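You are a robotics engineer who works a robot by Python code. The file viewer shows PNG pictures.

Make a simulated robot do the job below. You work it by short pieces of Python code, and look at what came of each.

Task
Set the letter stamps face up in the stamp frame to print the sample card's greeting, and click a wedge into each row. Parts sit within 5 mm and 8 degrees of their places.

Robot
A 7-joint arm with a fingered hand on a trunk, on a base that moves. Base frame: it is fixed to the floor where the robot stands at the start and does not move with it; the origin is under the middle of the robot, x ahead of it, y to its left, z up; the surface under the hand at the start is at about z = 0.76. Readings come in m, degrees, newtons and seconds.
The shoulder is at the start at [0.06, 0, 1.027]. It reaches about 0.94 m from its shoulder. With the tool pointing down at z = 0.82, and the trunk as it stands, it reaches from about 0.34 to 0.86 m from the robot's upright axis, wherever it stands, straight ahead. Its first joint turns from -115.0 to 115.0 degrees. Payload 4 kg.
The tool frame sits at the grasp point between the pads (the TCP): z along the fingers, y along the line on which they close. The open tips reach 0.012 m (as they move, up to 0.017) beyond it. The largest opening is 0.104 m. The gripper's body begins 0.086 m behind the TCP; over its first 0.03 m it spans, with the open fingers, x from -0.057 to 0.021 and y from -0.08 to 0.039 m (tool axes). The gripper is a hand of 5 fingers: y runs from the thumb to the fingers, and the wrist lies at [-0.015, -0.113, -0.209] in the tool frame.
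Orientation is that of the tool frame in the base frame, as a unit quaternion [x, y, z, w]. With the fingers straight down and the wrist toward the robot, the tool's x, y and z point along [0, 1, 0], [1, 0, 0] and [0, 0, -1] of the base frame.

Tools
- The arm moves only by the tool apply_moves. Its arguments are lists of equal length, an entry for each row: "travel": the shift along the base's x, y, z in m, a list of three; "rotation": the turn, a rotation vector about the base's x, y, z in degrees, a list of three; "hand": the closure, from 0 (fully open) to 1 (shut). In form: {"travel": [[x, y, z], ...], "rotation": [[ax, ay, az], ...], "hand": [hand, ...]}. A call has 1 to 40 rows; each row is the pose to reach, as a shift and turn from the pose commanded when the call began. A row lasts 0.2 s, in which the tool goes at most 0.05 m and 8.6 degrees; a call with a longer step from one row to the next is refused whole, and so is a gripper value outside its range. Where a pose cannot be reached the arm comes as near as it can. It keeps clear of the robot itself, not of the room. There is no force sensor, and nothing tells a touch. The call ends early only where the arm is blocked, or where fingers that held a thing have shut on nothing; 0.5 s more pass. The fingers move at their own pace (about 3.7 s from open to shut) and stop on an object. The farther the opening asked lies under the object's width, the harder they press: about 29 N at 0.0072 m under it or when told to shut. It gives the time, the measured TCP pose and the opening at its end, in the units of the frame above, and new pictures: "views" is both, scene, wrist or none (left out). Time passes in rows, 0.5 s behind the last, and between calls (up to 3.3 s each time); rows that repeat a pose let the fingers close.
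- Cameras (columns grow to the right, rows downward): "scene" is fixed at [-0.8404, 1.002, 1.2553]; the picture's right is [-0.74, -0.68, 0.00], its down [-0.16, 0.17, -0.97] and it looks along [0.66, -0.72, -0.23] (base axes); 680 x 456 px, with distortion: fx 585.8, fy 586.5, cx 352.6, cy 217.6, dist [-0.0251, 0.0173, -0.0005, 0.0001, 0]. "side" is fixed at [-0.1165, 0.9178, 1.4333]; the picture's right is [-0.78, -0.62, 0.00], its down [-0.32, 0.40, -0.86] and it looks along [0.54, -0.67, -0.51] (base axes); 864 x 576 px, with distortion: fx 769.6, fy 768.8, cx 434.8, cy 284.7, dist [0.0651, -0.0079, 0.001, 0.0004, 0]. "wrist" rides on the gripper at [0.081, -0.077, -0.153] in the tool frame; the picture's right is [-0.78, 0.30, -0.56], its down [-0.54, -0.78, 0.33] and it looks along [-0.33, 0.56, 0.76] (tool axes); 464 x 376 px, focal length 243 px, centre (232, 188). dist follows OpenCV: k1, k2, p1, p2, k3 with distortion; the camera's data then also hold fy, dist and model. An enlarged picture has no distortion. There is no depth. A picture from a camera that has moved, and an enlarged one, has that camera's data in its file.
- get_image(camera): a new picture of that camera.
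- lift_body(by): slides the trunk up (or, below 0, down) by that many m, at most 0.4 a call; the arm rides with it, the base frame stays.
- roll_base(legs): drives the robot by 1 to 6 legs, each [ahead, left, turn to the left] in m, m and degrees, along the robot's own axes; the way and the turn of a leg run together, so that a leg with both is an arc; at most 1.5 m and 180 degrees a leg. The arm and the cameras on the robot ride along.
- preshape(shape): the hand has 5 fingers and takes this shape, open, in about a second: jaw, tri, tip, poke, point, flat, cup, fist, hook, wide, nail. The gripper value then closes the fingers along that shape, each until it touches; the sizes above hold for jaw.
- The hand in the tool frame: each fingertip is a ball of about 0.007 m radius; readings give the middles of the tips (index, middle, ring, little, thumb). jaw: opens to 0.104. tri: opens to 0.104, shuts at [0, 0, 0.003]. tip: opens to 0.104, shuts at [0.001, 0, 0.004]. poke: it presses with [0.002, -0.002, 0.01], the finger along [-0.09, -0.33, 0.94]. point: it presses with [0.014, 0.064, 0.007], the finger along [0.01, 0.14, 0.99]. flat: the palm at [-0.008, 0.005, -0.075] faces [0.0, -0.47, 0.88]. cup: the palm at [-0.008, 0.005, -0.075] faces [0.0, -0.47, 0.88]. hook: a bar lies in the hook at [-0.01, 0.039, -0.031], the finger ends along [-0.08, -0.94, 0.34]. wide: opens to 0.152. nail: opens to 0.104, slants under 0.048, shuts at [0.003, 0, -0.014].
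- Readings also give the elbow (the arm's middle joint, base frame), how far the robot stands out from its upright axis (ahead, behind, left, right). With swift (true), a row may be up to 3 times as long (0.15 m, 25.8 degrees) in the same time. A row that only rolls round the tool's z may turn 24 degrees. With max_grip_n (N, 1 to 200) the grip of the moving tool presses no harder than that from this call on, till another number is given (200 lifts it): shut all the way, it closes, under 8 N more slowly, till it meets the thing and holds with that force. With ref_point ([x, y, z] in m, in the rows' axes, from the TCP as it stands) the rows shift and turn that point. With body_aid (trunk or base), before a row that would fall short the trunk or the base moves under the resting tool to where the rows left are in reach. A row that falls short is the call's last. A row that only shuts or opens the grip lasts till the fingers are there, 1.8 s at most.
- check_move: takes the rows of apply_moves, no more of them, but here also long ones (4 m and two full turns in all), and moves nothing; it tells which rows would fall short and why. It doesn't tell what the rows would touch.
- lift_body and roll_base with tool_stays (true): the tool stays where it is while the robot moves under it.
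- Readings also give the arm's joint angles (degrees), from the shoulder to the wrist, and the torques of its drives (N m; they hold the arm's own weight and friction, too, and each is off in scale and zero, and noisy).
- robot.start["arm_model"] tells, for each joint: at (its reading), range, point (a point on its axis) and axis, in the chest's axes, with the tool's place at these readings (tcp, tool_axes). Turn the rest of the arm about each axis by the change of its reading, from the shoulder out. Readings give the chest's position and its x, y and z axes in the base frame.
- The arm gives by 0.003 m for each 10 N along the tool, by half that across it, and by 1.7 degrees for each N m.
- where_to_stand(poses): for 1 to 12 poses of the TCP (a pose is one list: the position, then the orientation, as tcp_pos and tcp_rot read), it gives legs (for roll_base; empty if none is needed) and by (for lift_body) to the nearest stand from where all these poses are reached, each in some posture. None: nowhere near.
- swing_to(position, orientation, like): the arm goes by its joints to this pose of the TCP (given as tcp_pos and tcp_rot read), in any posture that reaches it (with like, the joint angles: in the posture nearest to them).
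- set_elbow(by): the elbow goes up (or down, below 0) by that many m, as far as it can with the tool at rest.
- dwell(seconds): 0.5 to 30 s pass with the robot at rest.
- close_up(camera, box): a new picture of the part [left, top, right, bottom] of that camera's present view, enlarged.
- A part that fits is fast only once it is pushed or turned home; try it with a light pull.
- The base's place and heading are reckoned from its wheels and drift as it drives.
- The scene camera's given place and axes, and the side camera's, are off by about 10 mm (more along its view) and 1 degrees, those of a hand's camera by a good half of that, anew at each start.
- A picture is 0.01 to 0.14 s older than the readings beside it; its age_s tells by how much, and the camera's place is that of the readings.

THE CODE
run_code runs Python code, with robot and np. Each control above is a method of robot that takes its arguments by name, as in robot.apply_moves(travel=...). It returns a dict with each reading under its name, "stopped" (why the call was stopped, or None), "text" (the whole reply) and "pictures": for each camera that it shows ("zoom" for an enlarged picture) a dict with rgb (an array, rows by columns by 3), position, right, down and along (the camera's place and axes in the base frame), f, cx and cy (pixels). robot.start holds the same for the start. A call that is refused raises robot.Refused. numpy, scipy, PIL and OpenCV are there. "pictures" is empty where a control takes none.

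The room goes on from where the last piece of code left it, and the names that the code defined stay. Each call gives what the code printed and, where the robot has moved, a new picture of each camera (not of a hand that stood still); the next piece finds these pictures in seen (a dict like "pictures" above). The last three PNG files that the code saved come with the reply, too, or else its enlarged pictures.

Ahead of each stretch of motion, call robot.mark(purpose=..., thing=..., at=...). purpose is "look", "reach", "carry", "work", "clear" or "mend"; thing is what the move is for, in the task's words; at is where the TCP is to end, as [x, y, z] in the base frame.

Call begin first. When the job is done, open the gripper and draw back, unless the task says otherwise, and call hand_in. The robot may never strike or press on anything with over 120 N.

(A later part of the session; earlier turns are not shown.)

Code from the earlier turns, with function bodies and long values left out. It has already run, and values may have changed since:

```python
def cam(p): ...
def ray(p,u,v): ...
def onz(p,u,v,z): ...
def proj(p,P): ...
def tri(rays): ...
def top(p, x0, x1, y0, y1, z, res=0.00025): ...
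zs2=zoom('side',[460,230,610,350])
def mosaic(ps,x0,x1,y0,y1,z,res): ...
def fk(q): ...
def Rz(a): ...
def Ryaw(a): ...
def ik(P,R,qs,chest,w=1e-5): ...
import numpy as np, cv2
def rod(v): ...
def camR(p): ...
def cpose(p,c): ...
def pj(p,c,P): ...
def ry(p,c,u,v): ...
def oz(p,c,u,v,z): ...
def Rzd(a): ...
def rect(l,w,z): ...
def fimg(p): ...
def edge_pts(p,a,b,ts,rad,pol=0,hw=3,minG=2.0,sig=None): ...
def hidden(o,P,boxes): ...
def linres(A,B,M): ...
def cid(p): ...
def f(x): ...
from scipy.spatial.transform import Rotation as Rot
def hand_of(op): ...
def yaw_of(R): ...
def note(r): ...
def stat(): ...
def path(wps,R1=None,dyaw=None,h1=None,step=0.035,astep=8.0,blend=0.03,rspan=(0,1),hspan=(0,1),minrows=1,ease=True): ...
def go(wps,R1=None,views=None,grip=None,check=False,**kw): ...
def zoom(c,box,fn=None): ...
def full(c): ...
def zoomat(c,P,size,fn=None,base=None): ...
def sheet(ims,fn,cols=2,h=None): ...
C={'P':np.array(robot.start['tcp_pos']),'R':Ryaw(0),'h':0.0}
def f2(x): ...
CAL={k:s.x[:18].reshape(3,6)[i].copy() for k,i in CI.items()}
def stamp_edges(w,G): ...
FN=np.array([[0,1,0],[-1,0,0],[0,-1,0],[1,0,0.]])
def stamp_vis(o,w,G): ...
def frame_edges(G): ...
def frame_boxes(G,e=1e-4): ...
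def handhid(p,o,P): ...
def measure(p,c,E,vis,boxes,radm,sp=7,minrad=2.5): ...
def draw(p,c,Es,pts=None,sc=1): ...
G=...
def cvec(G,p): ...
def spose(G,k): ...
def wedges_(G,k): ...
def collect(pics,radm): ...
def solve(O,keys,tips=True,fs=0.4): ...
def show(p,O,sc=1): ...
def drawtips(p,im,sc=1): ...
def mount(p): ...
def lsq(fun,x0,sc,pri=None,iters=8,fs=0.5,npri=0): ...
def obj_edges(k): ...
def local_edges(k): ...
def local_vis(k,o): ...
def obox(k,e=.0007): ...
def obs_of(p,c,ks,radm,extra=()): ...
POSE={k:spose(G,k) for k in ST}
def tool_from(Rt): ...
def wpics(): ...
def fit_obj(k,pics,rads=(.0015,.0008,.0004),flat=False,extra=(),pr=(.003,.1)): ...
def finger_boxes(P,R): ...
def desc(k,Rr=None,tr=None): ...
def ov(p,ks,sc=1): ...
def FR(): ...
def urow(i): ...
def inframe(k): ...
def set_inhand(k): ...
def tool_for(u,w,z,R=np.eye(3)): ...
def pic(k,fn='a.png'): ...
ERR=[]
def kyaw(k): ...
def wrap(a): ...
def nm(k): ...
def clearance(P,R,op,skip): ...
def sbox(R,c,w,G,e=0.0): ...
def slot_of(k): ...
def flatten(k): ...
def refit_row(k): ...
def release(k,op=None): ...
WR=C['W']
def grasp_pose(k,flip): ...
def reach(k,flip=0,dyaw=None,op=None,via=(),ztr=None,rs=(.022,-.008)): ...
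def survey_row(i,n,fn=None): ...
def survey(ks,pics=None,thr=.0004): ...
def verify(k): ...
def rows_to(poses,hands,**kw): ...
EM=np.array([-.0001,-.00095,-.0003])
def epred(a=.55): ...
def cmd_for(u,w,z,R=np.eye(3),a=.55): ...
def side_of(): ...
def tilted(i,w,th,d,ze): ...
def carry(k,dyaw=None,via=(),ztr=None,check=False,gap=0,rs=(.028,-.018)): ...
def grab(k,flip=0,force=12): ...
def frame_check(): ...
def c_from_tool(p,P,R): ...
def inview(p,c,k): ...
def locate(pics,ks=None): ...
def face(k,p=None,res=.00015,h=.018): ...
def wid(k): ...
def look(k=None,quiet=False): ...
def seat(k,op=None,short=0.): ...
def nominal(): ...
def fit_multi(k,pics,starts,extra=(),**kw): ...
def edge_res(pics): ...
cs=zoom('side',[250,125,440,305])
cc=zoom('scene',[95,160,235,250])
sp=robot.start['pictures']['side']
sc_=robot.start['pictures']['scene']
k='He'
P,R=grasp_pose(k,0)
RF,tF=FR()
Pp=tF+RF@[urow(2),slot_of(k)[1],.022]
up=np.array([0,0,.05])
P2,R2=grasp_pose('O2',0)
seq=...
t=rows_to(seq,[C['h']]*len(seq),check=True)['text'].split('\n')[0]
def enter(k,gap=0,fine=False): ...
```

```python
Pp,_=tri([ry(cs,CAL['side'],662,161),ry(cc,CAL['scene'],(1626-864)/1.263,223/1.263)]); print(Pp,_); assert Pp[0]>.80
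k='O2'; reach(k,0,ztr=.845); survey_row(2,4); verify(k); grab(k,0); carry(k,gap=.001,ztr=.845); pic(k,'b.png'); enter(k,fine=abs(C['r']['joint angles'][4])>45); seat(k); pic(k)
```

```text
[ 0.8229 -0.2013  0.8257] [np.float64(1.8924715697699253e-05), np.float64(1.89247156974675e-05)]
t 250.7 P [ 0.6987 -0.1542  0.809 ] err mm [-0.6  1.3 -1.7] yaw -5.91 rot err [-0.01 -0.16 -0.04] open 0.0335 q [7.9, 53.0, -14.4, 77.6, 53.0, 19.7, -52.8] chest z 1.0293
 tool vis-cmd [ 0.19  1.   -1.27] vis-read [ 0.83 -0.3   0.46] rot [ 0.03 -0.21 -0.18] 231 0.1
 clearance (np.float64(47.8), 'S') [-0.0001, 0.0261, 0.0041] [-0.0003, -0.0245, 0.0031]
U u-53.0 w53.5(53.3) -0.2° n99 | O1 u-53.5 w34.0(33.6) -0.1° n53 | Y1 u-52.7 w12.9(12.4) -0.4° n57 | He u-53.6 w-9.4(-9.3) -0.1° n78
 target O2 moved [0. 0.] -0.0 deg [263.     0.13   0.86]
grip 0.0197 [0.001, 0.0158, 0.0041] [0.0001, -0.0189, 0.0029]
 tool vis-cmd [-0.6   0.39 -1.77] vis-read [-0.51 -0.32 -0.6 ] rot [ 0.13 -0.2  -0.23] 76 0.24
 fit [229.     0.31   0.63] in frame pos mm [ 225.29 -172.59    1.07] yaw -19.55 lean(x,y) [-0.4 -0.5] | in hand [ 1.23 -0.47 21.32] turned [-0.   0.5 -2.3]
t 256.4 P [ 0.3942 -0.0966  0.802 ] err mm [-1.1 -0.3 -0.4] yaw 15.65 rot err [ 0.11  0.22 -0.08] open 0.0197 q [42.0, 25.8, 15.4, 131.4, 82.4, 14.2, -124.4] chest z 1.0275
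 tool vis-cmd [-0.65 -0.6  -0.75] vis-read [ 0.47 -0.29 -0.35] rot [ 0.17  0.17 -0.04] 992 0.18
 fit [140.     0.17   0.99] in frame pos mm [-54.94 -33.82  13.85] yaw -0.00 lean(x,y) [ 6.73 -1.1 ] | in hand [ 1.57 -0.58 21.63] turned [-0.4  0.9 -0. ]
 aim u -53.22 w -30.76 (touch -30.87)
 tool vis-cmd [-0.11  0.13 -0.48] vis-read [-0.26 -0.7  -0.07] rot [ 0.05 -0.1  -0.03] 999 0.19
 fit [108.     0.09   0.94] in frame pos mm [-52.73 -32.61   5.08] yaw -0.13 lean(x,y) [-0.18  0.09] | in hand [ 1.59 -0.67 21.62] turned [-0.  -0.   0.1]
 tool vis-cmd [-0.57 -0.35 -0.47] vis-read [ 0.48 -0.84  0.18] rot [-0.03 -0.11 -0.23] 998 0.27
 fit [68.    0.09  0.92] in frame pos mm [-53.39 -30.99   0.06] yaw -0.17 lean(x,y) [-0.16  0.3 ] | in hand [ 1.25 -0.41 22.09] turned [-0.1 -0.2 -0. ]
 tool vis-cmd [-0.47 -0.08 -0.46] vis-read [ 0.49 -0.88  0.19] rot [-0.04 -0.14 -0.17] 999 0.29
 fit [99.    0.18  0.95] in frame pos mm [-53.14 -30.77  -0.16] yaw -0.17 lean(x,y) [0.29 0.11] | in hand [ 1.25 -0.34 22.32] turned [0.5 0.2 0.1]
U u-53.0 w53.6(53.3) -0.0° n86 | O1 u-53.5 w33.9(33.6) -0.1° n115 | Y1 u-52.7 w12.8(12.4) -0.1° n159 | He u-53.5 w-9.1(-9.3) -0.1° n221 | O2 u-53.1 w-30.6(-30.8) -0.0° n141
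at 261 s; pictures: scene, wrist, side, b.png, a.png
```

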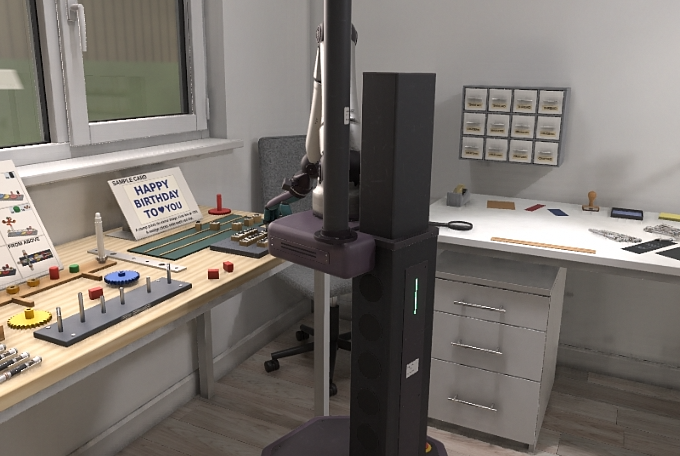

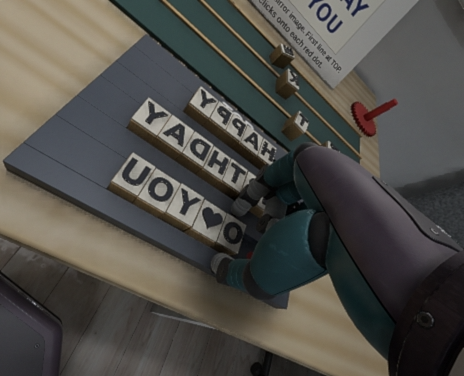

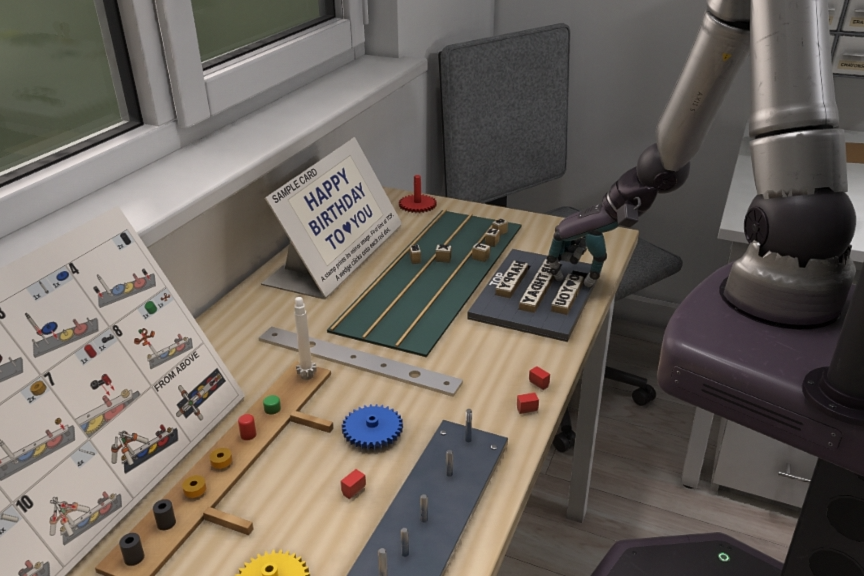

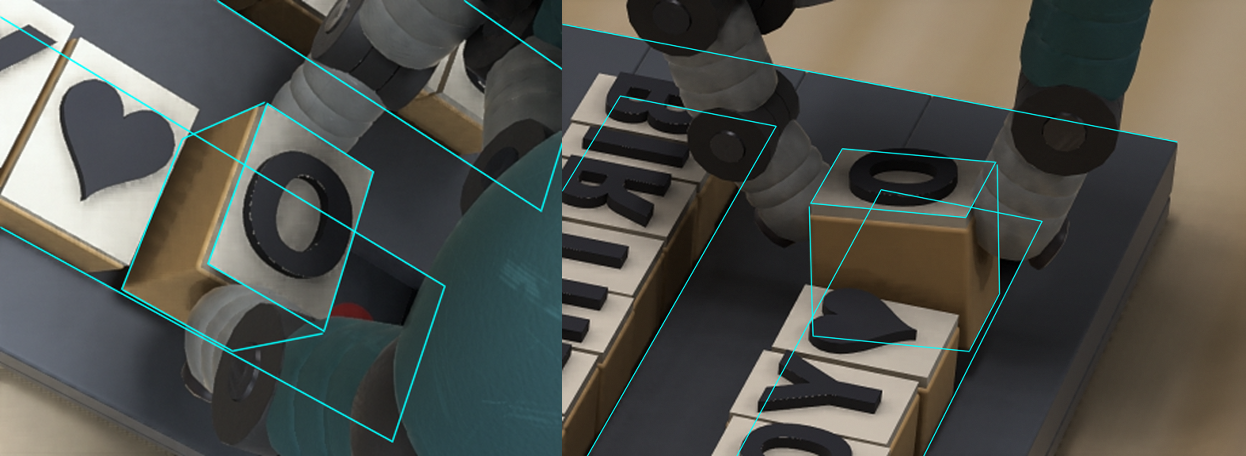

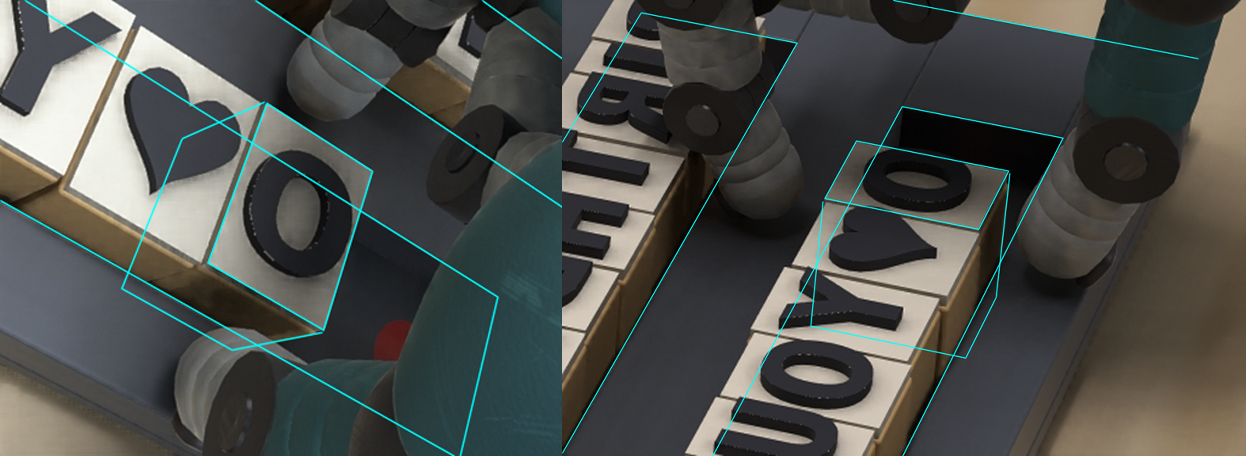

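```python
k='T2'; reach(k,0,ztr=.845); survey_row(2,5); verify(k); grab(k,0); carry(k,gap=.001,ztr=.845); enter(k,fine=abs(C['r']['joint angles'][4])>45); seat(k); pic(k); stat()
SW=[zoom('side',[500,360,575,420]),zoom('side',[315,458,390,508])]; CW=[zoom('scene',[195,250,250,287]),zoom('scene',[70,275,125,312])]
sheet(SW+CW,'b.png',2,h=576)
```

```text
t 263.1 P [ 0.5761 -0.0837  0.8109] err mm [-1.7  1.8  0.2] yaw 9.08 rot err [-0.17  0.15 -0.05] open 0.0343 q [27.7, 39.0, 14.7, 105.8, 68.0, 7.5, -93.7] chest z 1.0265
 tool vis-cmd [-0.81  1.07 -1.03] vis-read [ 0.88 -0.76 -1.2 ] rot [-0.24  0.14 -0.22] 580 0.24
 clearance (np.float64(23.2), 'K') [0.0019, 0.0249, 0.0041] [-0.0002, -0.0255, 0.0028]
U u-53.0 w53.6(53.3) -0.4° n119 | O1 u-53.5 w34.1(33.6) -0.2° n51 | Y1 u-52.7 w13.0(12.4) -0.4° n61 | He u-53.6 w-8.9(-9.3) -0.2° n60 | O2 u-53.1 w-30.5(-30.8) -0.2° n47
 target T2 moved [ 0.1 -0.1] -0.0 deg [282.     0.18   0.93]
grip 0.0197 [-0.0001, 0.0164, 0.0044] [0.0006, -0.0181, 0.0034]
 tool vis-cmd [-1.26  0.51 -1.69] vis-read [ 0.59  0.95 -0.35] rot [-0.28  0.1  -0.22] 456 0.26
 fit [249.     0.27   0.79] in frame pos mm [127.25 -73.89   1.44] yaw -6.64 lean(x,y) [-0.14  0.27] | in hand [-0.12  0.26 20.9 ] turned [-0.3  0.  -0.1]
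t 268.0 P [ 0.401  -0.1143  0.8027] err mm [1.3 0.2 0.6] yaw 15.55 rot err [ 0.06 -0.04 -0.16] open 0.02 q [39.8, 26.3, 10.3, 129.2, 78.5, 17.4, -121.8] chest z 1.0276
 tool vis-cmd [ 0.32 -0.01  0.99] vis-read [-0.95 -0.18  0.35] rot [ 0.1  -0.11 -0.1 ] 1074 0.16
 fit [126.     0.21   0.97] in frame pos mm [-53.56 -54.07  15.8 ] yaw 0.21 lean(x,y) [ 6.73 -0.11] | in hand [-0.23  0.23 20.96] turned [-0.1  0.  -0.3]
 aim u -53.22 w -51.11 (touch -50.78)
 tool vis-cmd [-0.   -0.19 -0.36] vis-read [ 0.75 -0.72 -0.4 ] rot [-0.03  0.06  0.08] 1093 0.15
 fit [107.     0.06   0.98] in frame pos mm [-53.31 -53.09   4.1 ] yaw 0.17 lean(x,y) [0.05 0.05] | in hand [-0.3   0.25 21.1 ] turned [-0.1 -0.  -0. ]
 tool vis-cmd [-0.39 -0.73  0.34] vis-read [0.64 0.78 0.38] rot [-0.07  0.08  0.18] 1104 0.16
 fit [100.     0.05   1.  ] in frame pos mm [-53.62 -51.23   1.27] yaw 0.18 lean(x,y) [0.05 0.06] | in hand [-0.3   0.25 21.09] turned [-0. -0. -0.]
 tool vis-cmd [-0.36 -0.55  0.27] vis-read [0.67 0.86 0.32] rot [-0.07  0.06  0.19] 1106 0.16
 fit [136.     0.13   0.96] in frame pos mm [-53.83 -51.14  -0.1 ] yaw 0.05 lean(x,y) [ 0.3  -0.13] | in hand [-0.38 -0.04 22.4 ] turned [0.3 0.2 0.1]
U u-53.0 w53.7(53.3) -0.1° n25 | O1 u-53.5 w34.1(33.6) -0.1° n95 | Y1 u-52.7 w13.0(12.4) -0.2° n128 | He u-53.6 w-9.0(-9.3) -0.2° n186 | O2 u-53.1 w-30.4(-30.8) -0.0° n186 | T2 u-53.8 w-51.1(-51.1) 0.2° n163
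t 272.3 P [ 0.3962 -0.113   0.7884] err mm [-1.  -1.4 -0. ] yaw 15.53 rot err [-0.03 -0.08  0.19] open 0.0351 q [45.1, 30.1, 12.0, 132.8, 106.3, 23.0, -154.3] chest z 1.0276
at 272 s; pictures: scene, wrist, side, a.png, b.png
```

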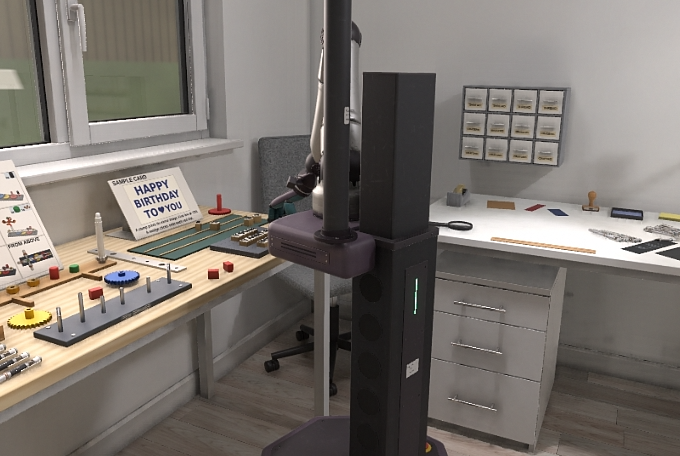

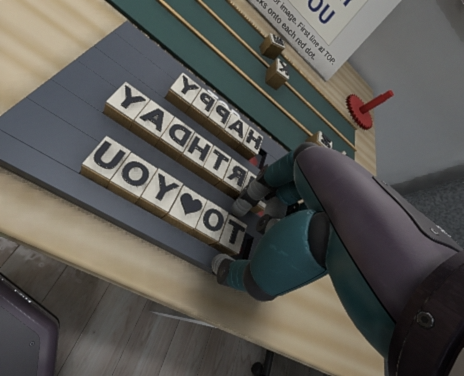

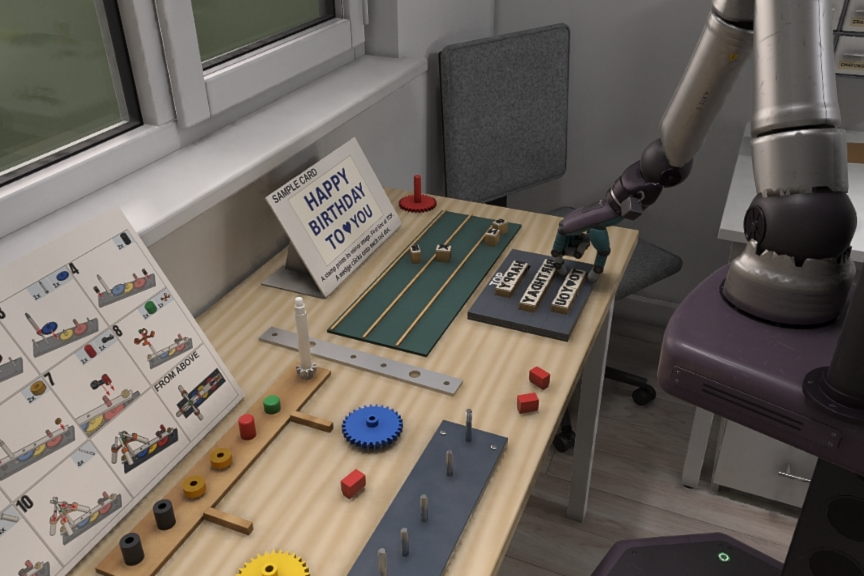

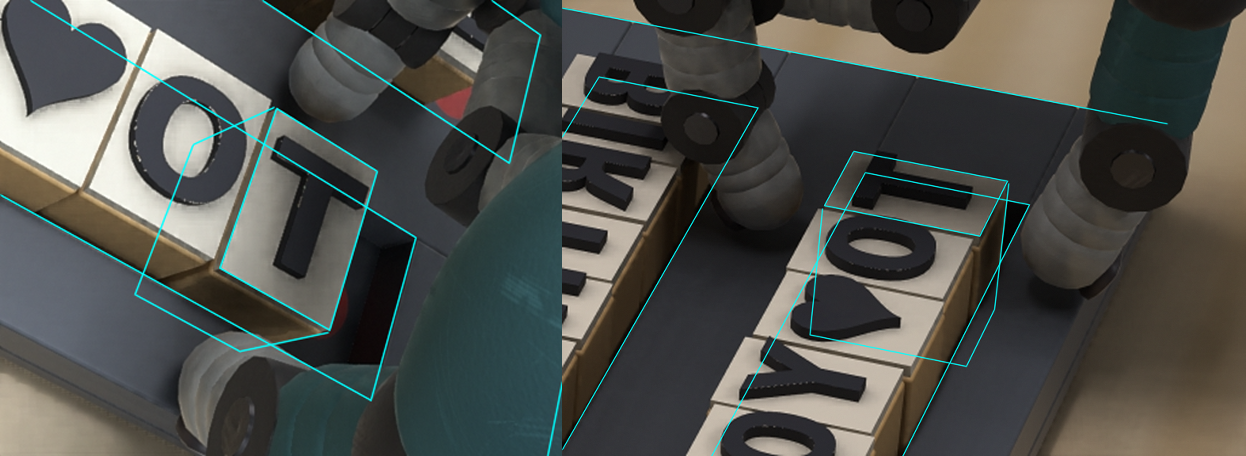

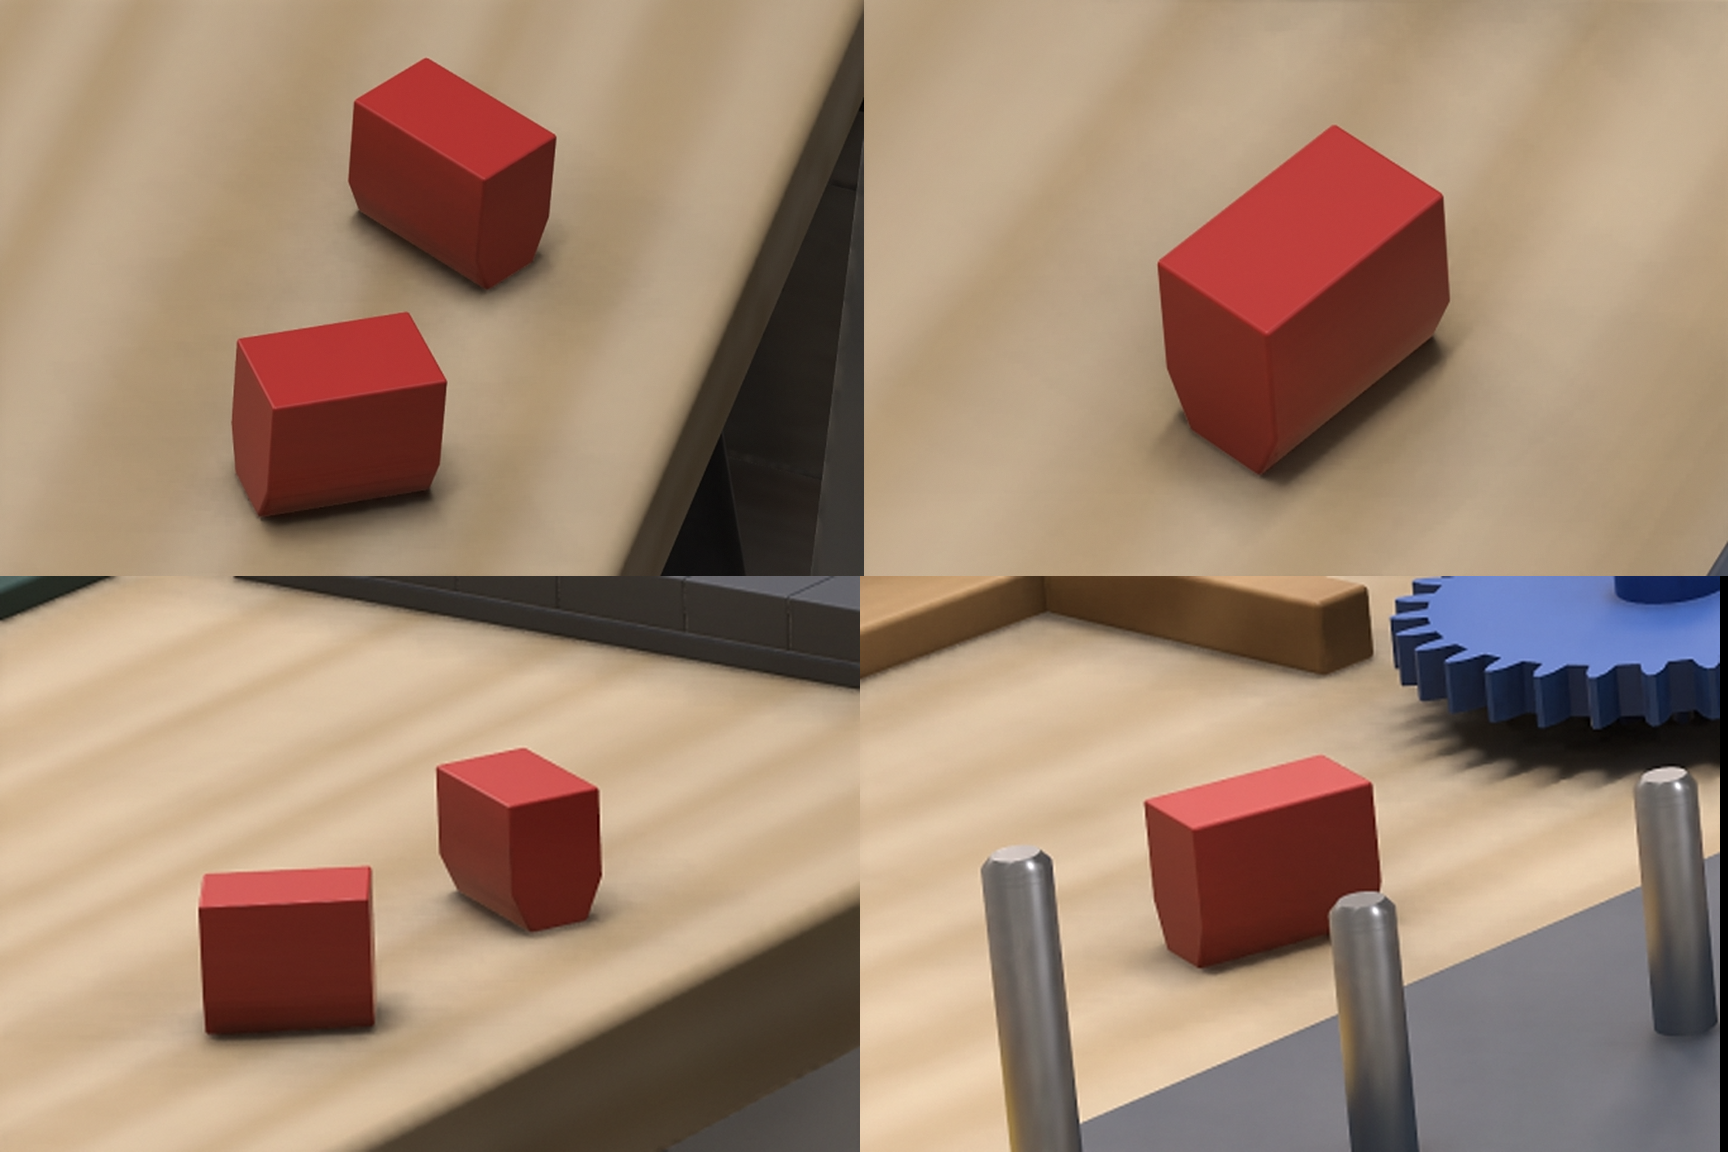

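```python
s_=456/576
WP={'W1':[(SW[0],[(354,102),(484,180),(556,135),(426,58)]),(CW[0],[(u*s_,(v-576)*s_) for u,v in [(437,768),(511,806),(599,788),(524,748)]])],
'W2':[(SW[0],[(274,408),(447,380),(408,312),(237,340)]),(CW[0],[(u*s_,(v-576)*s_) for u,v in [(199,908),(369,899),(371,867),(203,875)]])],
'W3':[(SW[1],[(404,334),(578,195),(470,125),(294,263)]),(CW[1],[((u-859)*s_,(v-576)*s_) for u,v in [(1194,830),(1371,782),(1322,756),(1144,802)]])]}
WI={}
for j,(a,b) in WP.items():
    T=[tri([ry(a[0],CAL['side'],*u),ry(b[0],CAL['scene'],*v)]) for u,v in zip(a[1],b[1])]; Q=np.array([t[0] for t in T]); z=Q[:,2].mean()
    Q2=np.array([oz(a[0],CAL['side'],*u,z) for u in a[1]]); d=Q2[0]-Q2[1]+Q2[3]-Q2[2]
    print(j,Q.mean(0),np.round([t[1][0]*1e3 for t in T],2),'L',np.linalg.norm(d)/2,'W',np.linalg.norm(Q2[0]-Q2[3]+Q2[1]-Q2[2])/2,'yaw',np.degrees(np.arctan2(d[1],d[0])),'H',z-G['zt'])
    WI[j]=(Q.mean(0),np.degrees(np.arctan2(d[1],d[0])))
RF,tF=FR()
for uv in [(370.5,198.5),(520,190.5),(642,235)]: print('dot',(oz(zs2,CAL['side'],*uv,tF[2]+.0002)-tF)@RF*1e3)
for p in WR:
    im=p['rgb'].astype(int); m=((im[...,0]>1.8*im[...,1])&(im[...,0]>1.8*im[...,2])&(im[...,0]>60)&(abs(im[...,1]-im[...,2])<12)).astype(np.uint8)
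    n,l,st_,ce=cv2.connectedComponentsWithStats(m)
    for a,c_ in zip(st_[1:],ce[1:]):
        if a[4]>300: print('wrist dot',a[4],(oz(p,p['c'],*c_,tF[2]+.0002)-tF)@RF*1e3)
for i,j in enumerate(('H1','B','T2')): print('gap',inframe(j)[1][1]*1e3-wid(j)*500,G['wr%d'%i]*1e3)
```

```text
W1 [0.3042 0.1543 0.7827] [0.1  0.22 0.11 0.09] L 0.02501603693544903 W 0.015790956620586095 yaw -9.16848325989185 H 0.020981917498103186
W2 [0.2871 0.2112 0.7827] [0.02 0.11 0.09 0.05] L 0.025336368504922914 W 0.015313679630053464 yaw 52.424018029741305 H 0.020963661031499825
W3 [0.3683 0.463  0.7826] [0.12 0.26 0.22 0.14] L 0.025132089808143437 W 0.015551663103252872 yaw 88.91908929699812 H 0.020827968089181192
dot [ 44.6795 -57.8212   0.2   ]
dot [ -4.3133 -84.6947   0.2   ]
dot [-53.5502 -70.2944   0.2   ]
wrist dot 714 [ -2.4174 -83.7583   0.2   ]
wrist dot 1632 [ 45.0991 -58.1804   0.2   ]
wrist dot 851 [-53.4187 -70.6916   0.2   ]
wrist dot 1297 [ -4.1292 -85.1606   0.2   ]
gap -48.710586880418234 -66.89016568654047
gap -75.20325227102961 -93.76464984437011
gap -60.996283137301326 -79.39478551825367
at 272 s; pictures: none, as the robot has not moved
```

```python
WD=dict(L=.0255,W=.0158,H=.021,hk=.007,wb=.0105)
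def wedge_edges(D):
    T=rect(D['L'],D['W'],D['H']); K=rect(D['L'],D['W'],D['hk']); B=rect(D['L'],D['wb'],0)
    return np.array([(T[i],T[(i+1)%4]) for i in range(4)]+[(K[i],T[i]) for i in range(4)]+[(B[i],B[(i+1)%4]) for i in range(4)]+[(B[i],K[i]) for i in range(4)])
def local_edges(k): return wedge_edges(WD) if k[0]=='W' else stamp_edges(G[k+'_w'],G)
def local_vis(k,o):
    if k[0]!='W': return stamp_vis(o,G[k+'_w'],G)
    hf=np.array([WD['W'],WD['L']]*2)/2; n=np.linalg.norm(o); fv=(FN@o-hf)/n; v=fv>0; out=[(i,0) for i in range(4)]
    sl=(WD['W']-WD['wb'])/2/WD['hk']; fc=fv-np.array([sl,0,sl,0])*(o[2]-WD['hk'])/n; c=fc>0
    out+=[(4+i,0) for i in range(4) if v[i]!=v[i-1] and min(abs(fv[i]),abs(fv[i-1]))>.04]
    out+=[(8+i,0) for i in range(4) if fc[i]>.12]+[(12+i,0) for i in range(4) if c[i]!=c[i-1] and min(abs(fc[i]),abs(fc[i-1]))>.04]
    return out
def obox(k,e=.0007):
    if k[0]!='W': return sbox(*POSE[k],G[k+'_w'],G,e)
    R,c=POSE[k]; return (R,c+R@[0,0,WD['H']/2],np.array([WD['L']/2+e*.6,WD['W']/2+e*.6,WD['H']/2+e]))
for j,(c_,a) in WI.items(): POSE[j]=(Rzd(a),np.array([c_[0],c_[1],G['zt']])); G[j+'_w']=.0156
PW={'W1':[SW[0],CW[0]],'W2':[SW[0],CW[0]],'W3':[SW[1],CW[1]]}
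for radm in (.0008,.0005,.0003):
    O=sum([obs_of(p,CAL[p['cam']],[j],radm) for j in PW for p in PW[j]],[])
    x0=np.r_[list(WD.values()),np.concatenate([[*POSE[j][1],kyaw(j)] for j in PW])]
    def f(x):
        L=wedge_edges(dict(zip(WD,x[:5]))); r=[]
        for p,j,i,M in O:
            y=x[5+4*(int(j[1])-1):][:4]; UV=pj(p,CAL[p['cam']],L@Rzd(y[3]).T+y[:3]); r.append(linres(UV[i,0],UV[i,1],M))
        return np.concatenate(r)
    x,r,sd=lsq(f,x0,np.array([1e-3]*5+[1e-3,1e-3,1e-3,1]*3)); WD=dict(zip(WD,x[:5]))
    for n,j in enumerate(PW): y=x[5+4*n:][:4]; POSE[j]=(Rzd(y[3]),y[:3].copy())
print(WD,np.median(np.abs(r))); [print(j,desc(j)) for j in PW]
for nme,a,b in (('peg1',(469,410),(168,265)),('peg2',(449,451),(148,278)),('peg3',(423,495),(122,289)),('peg4',(405,529),(102,298)),('gear',(372,416),(122,272)),('post',(299,298),(98,213))): print(nme,tri([ry(sp,CAL['side'],*a),ry(sc_,CAL['scene'],*b)]))
DOT=[-.058,-.0849,-.0705]; ZG=.0205
seq=[(C['P']+up,C['R'])]
for j,i in (('W1',2),('W2',1),('W3',0)):
    P,R=grasp_pose(j,0); Pp=tF+RF@[urow(i),DOT[i],.022]; seq+=[(P+up,R),(P,R),(P+up,R),(Pp+up,Ryaw(15.7)),(Pp,Ryaw(15.7)),(Pp+up,Ryaw(15.7))]
print(rows_to(seq,[C['h']]*len(seq),check=True)['text'])
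sheet([ov(p,list(PW)) for p in SW],'a.png',2)
```

```text
{'L': np.float64(0.025278890212304266), 'W': np.float64(0.015810325895249347), 'H': np.float64(0.021711510085934287), 'hk': np.float64(0.007086945397529139), 'wb': np.float64(0.009896991857764959)} 0.21593764903096613
W1 pos mm [303.99 154.83 761.42] yaw -9.78 lean(x,y) [0. 0.]
W2 pos mm [286.9  211.77 761.43] yaw 52.38 lean(x,y) [0. 0.]
W3 pos mm [367.95 463.57 761.4 ] yaw 88.81 lean(x,y) [0. 0.]
peg1 (array([0.3097, 0.3144, 0.8152]), [np.float64(0.0009346294171635855), np.float64(0.0009346294171635476)])
peg2 (array([0.2921, 0.3765, 0.8038]), [np.float64(0.00024810124959332135), np.float64(0.0002481012495933718)])
peg3 (array([0.2726, 0.4479, 0.8028]), [np.float64(0.0010977231079581065), np.float64(0.0010977231079579205)])
peg4 (array([0.2573, 0.4976, 0.8023]), [np.float64(0.00020076182282077626), np.float64(0.00020076182282064017)])
gear (array([0.4235, 0.3694, 0.7832]), [np.float64(0.0006648497145203882), np.float64(0.0006648497145203778)])
post (array([0.5709, 0.3459, 0.896 ]), [np.float64(0.0015368773252172013), np.float64(0.0015368773252171968)])
every row is in reach
fingertips at the last pose, as now bent (base frame): [[0.517, -0.085, 0.834], [0.492, -0.101, 0.885], [0.494, -0.118, 0.895], [0.494, -0.129, 0.901], [0.468, -0.099, 0.835]]
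at 272 s; pictures: scene, wrist, side, a.png
```

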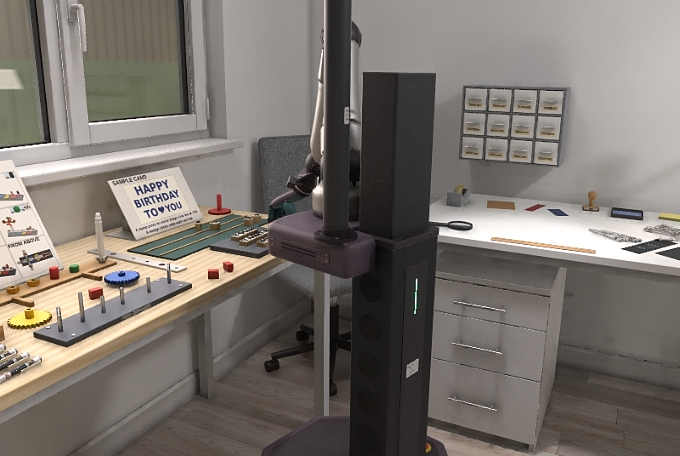

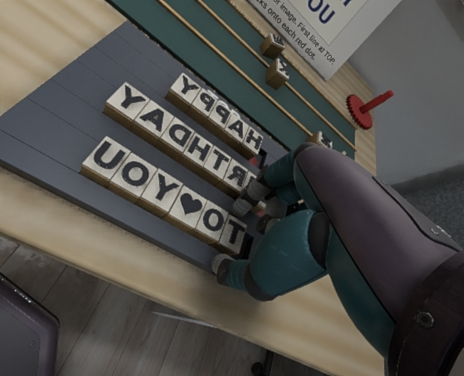

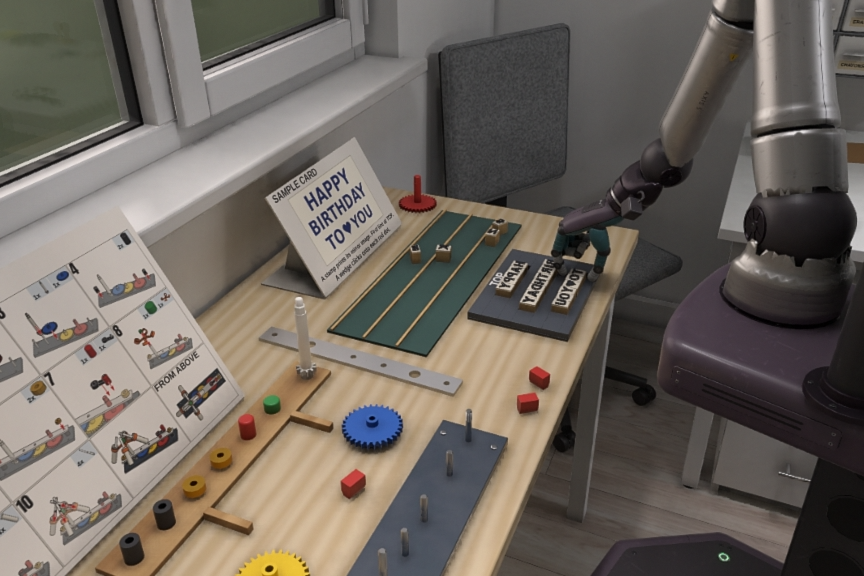

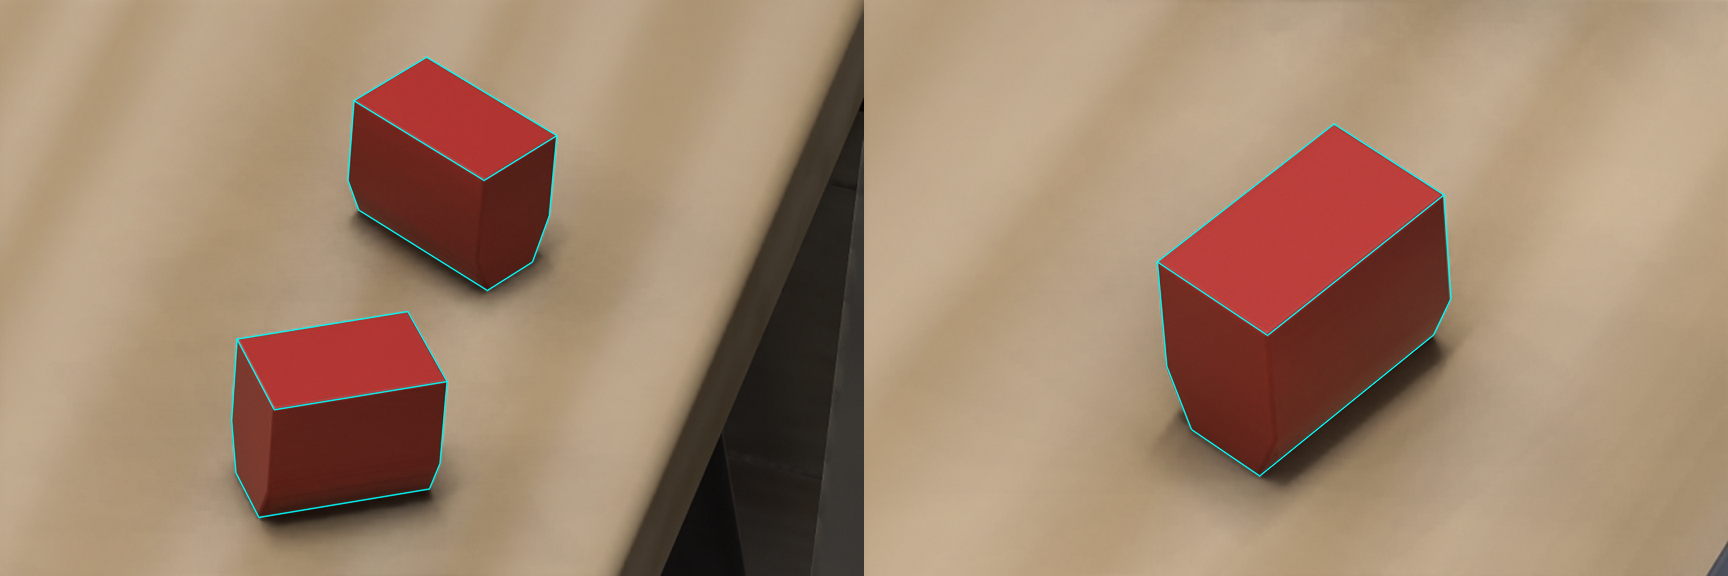

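```python
ZG=.0215; WROW={'W1':0,'W2':1,'W3':2}
k='W1'; reach(k,0,ztr=.84); frame_check(); survey_row(2,6,'b.png'); verify(k); pic(k)
```

```text
t 276.2 P [0.3029 0.1558 0.8057] err mm [-1.2  1.7  1.8] yaw -9.82 rot err [ 0.01  0.16 -0.04] open 0.0348 q [13.2, 50.8, 70.2, 146.0, 72.7, -76.0, -35.0] chest z 1.0285
 tool vis-cmd [-0.01  1.25  0.46] vis-read [ 1.16 -0.45 -1.32] rot [0.08 0.02 0.12] 163 0.21
 clearance (np.float64(31.1), 'W2') [-0.0002, 0.0239, 0.0036] [-0.0003, -0.0256, 0.0033]
 frame shift [-0.09  0.03  0.01] 124 0.04
U u-53.3 w53.7(53.3) 0.0° n46 | O1 u-53.5 w34.2(33.6) -0.5° n15 | Y1 u-52.7 w12.7(12.4) -0.3° n27 | He u-53.6 w-8.9(-9.3) 0.2° n25 | O2 u-53.1 w-30.5(-30.8) 0.0° n19 | T2 u-53.7 w-51.1(-51.1) 0.4° n12
 target W1 moved [-0. -0.] 0.1 deg [217.     0.14   0.97]
at 276 s; pictures: scene, wrist, side, b.png, a.png
```

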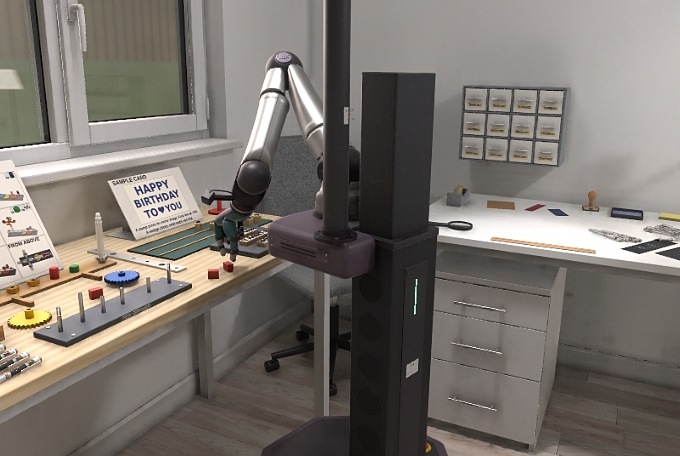

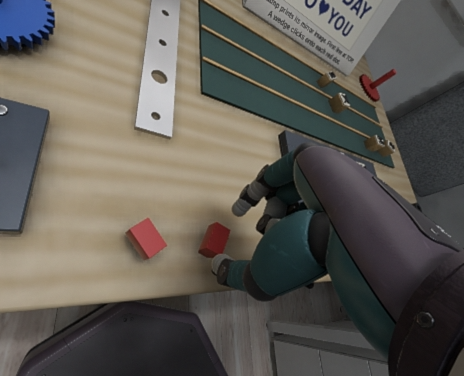

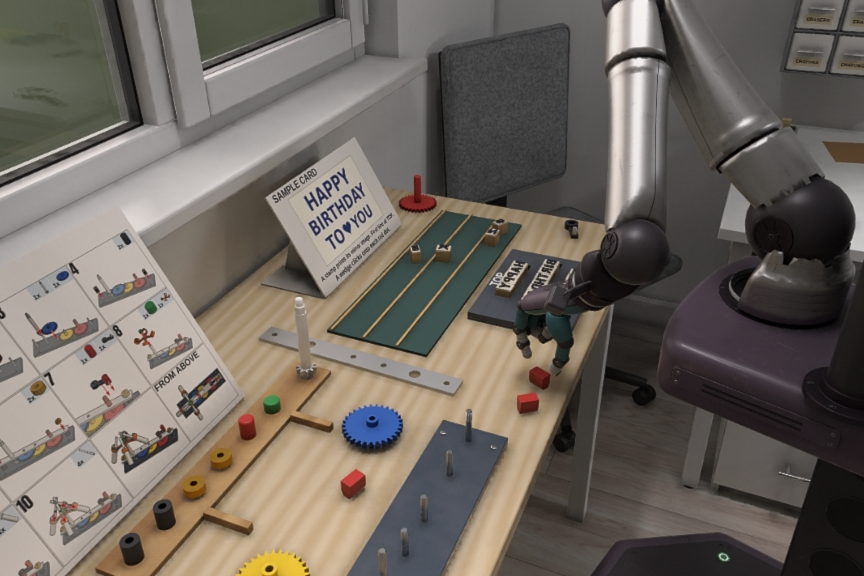

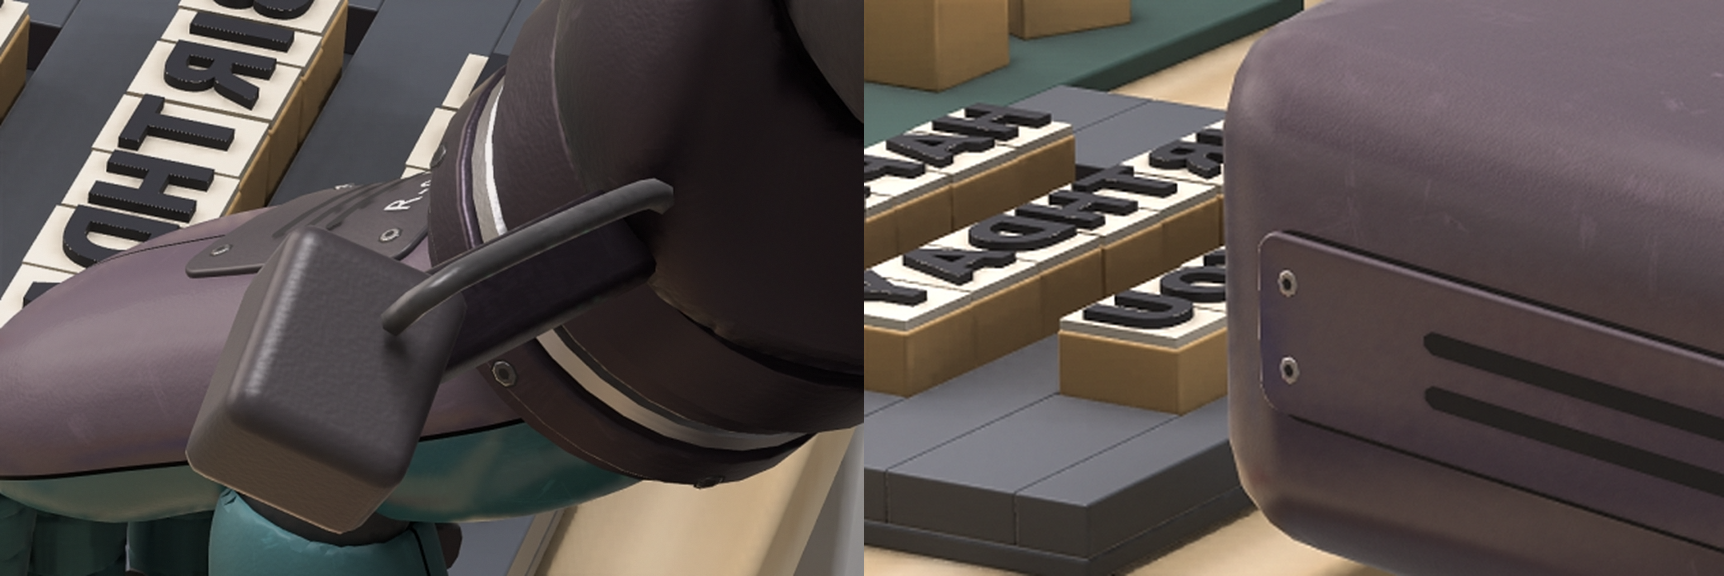

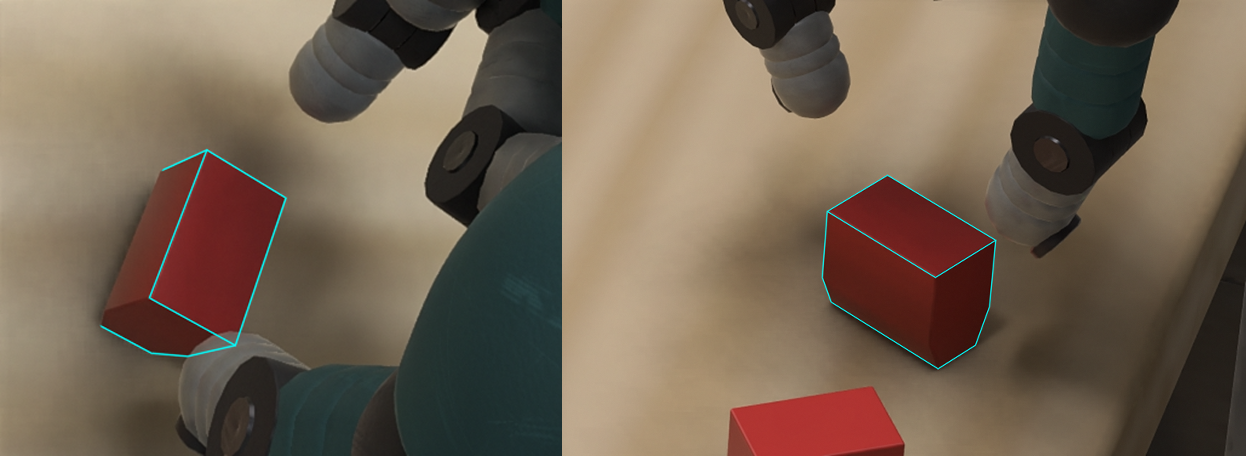

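```python
src11='''
def wtilt(i,w,th,d,ze):
    s=1 if abs(wrap(yaw_of(C['R'])-G['Fy']))<100 else -1; R=rod([0,np.radians(s*th),0]); c=np.array([urow(i)+s*(.0136-d*1e-3),w,ze*1e-3])-R@[s*.0127,0,0]
    return c[0],c[1],c[2],R
def wcarry(k,ztr=.845,via=(),rs=(.028,-.02)):
    i=WROW[k]; P,R=tool_for(*wtilt(i,DOT[i]-.0025,6,2,13.5)); P=P-EM; P2=P+FR()[0]@[0,-.003,0]
    a=([[C['P'][0],C['P'][1],ztr]]+list(via)+[[P2[0],P2[1],.845],P2+[0,0,.013],P],R); kw=dict(rspan=rs,blend=.02)
    t=go(*a,check=True,**kw)['text'].split('\\n')[0]; assert t.startswith('every'),t
    robot.mark(purpose='carry',thing='wedge',at=[float(v) for v in tool_for(urow(i),DOT[i],0)[0]])
    go(*a,**kw); stat(); look(k); print(' aim u %.2f w %.2f'%(urow(i)*1e3,DOT[i]*1e3))
def wenter(k):
    i=WROW[k]; assert C['q'][0]>40 and C['q'][2]>.55
    S=((-1.8,6,2,11),(-1.4,6,1.8,8.5),(-.9,5,.3,7.7),(-.5,2.6,.3,6.8),(-.2,0,.9,5.3))
    rows_to([cmd_for(*wtilt(i,DOT[i]+a[0]*1e-3,*a[1:])) for a in S],[1]*len(S)); look(k)
    R,t=inframe(k); assert t[2]<.0075 and np.degrees(Rot.from_matrix(R).magnitude())<3.5,'not in'
'''
open('wd.py','w').write(src11); exec(src11)
E_=np.array([e[1]-e[0] for e in ERR[-25:]]); print(E_.mean(0)*1e3,E_.std(0)*1e3); EM=np.array([-.0003,-.0003,-.0004])
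grab(k,0); pic(k,'b.png'); wcarry(k); pic(k)
```

```text
[-0.1938 -0.0548 -0.3383] [0.6785 0.638  0.7848]
grip 0.0204 [0.0, 0.0159, 0.0034] [0.0004, -0.019, 0.0033]
 tool vis-cmd [ 0.71  1.01 -0.3 ] vis-read [-0.79 -0.16  1.85] rot [ 0.05  0.1  -0.02] 69 0.43
 fit [179.     0.43   0.87] in frame pos mm [-70.24 230.91  -4.78] yaw -25.11 lean(x,y) [-0.32 -1.26] | in hand [-0.07 -0.16 20.92] turned [ 0.1  1.2 -0.3]
t 282.1 P [ 0.4967 -0.0934  0.8011] err mm [ 0.7  0.3 -1.3] yaw 15.72 rot err [ 0.18 -0.08 -0.01] open 0.0205 q [72.4, 61.6, 68.6, 115.0, 93.9, -31.3, -152.4] chest z 1.0274
 tool vis-cmd [ 0.78 -0.26 -1.27] vis-read [ 0.09 -0.56  0.06] rot [ 0.09 -0.04 -0.  ] 1108 0.2
 fit [161.     0.21   0.96] in frame pos mm [ 44.99 -60.46  14.39] yaw 0.58 lean(x,y) [5.64 0.47] | in hand [-0.19 -0.31 20.5 ] turned [-0.3 -0.5 -0.6]
 aim u 45.08 w -58.00
at 282 s; pictures: scene, wrist, side, b.png, a.png
```

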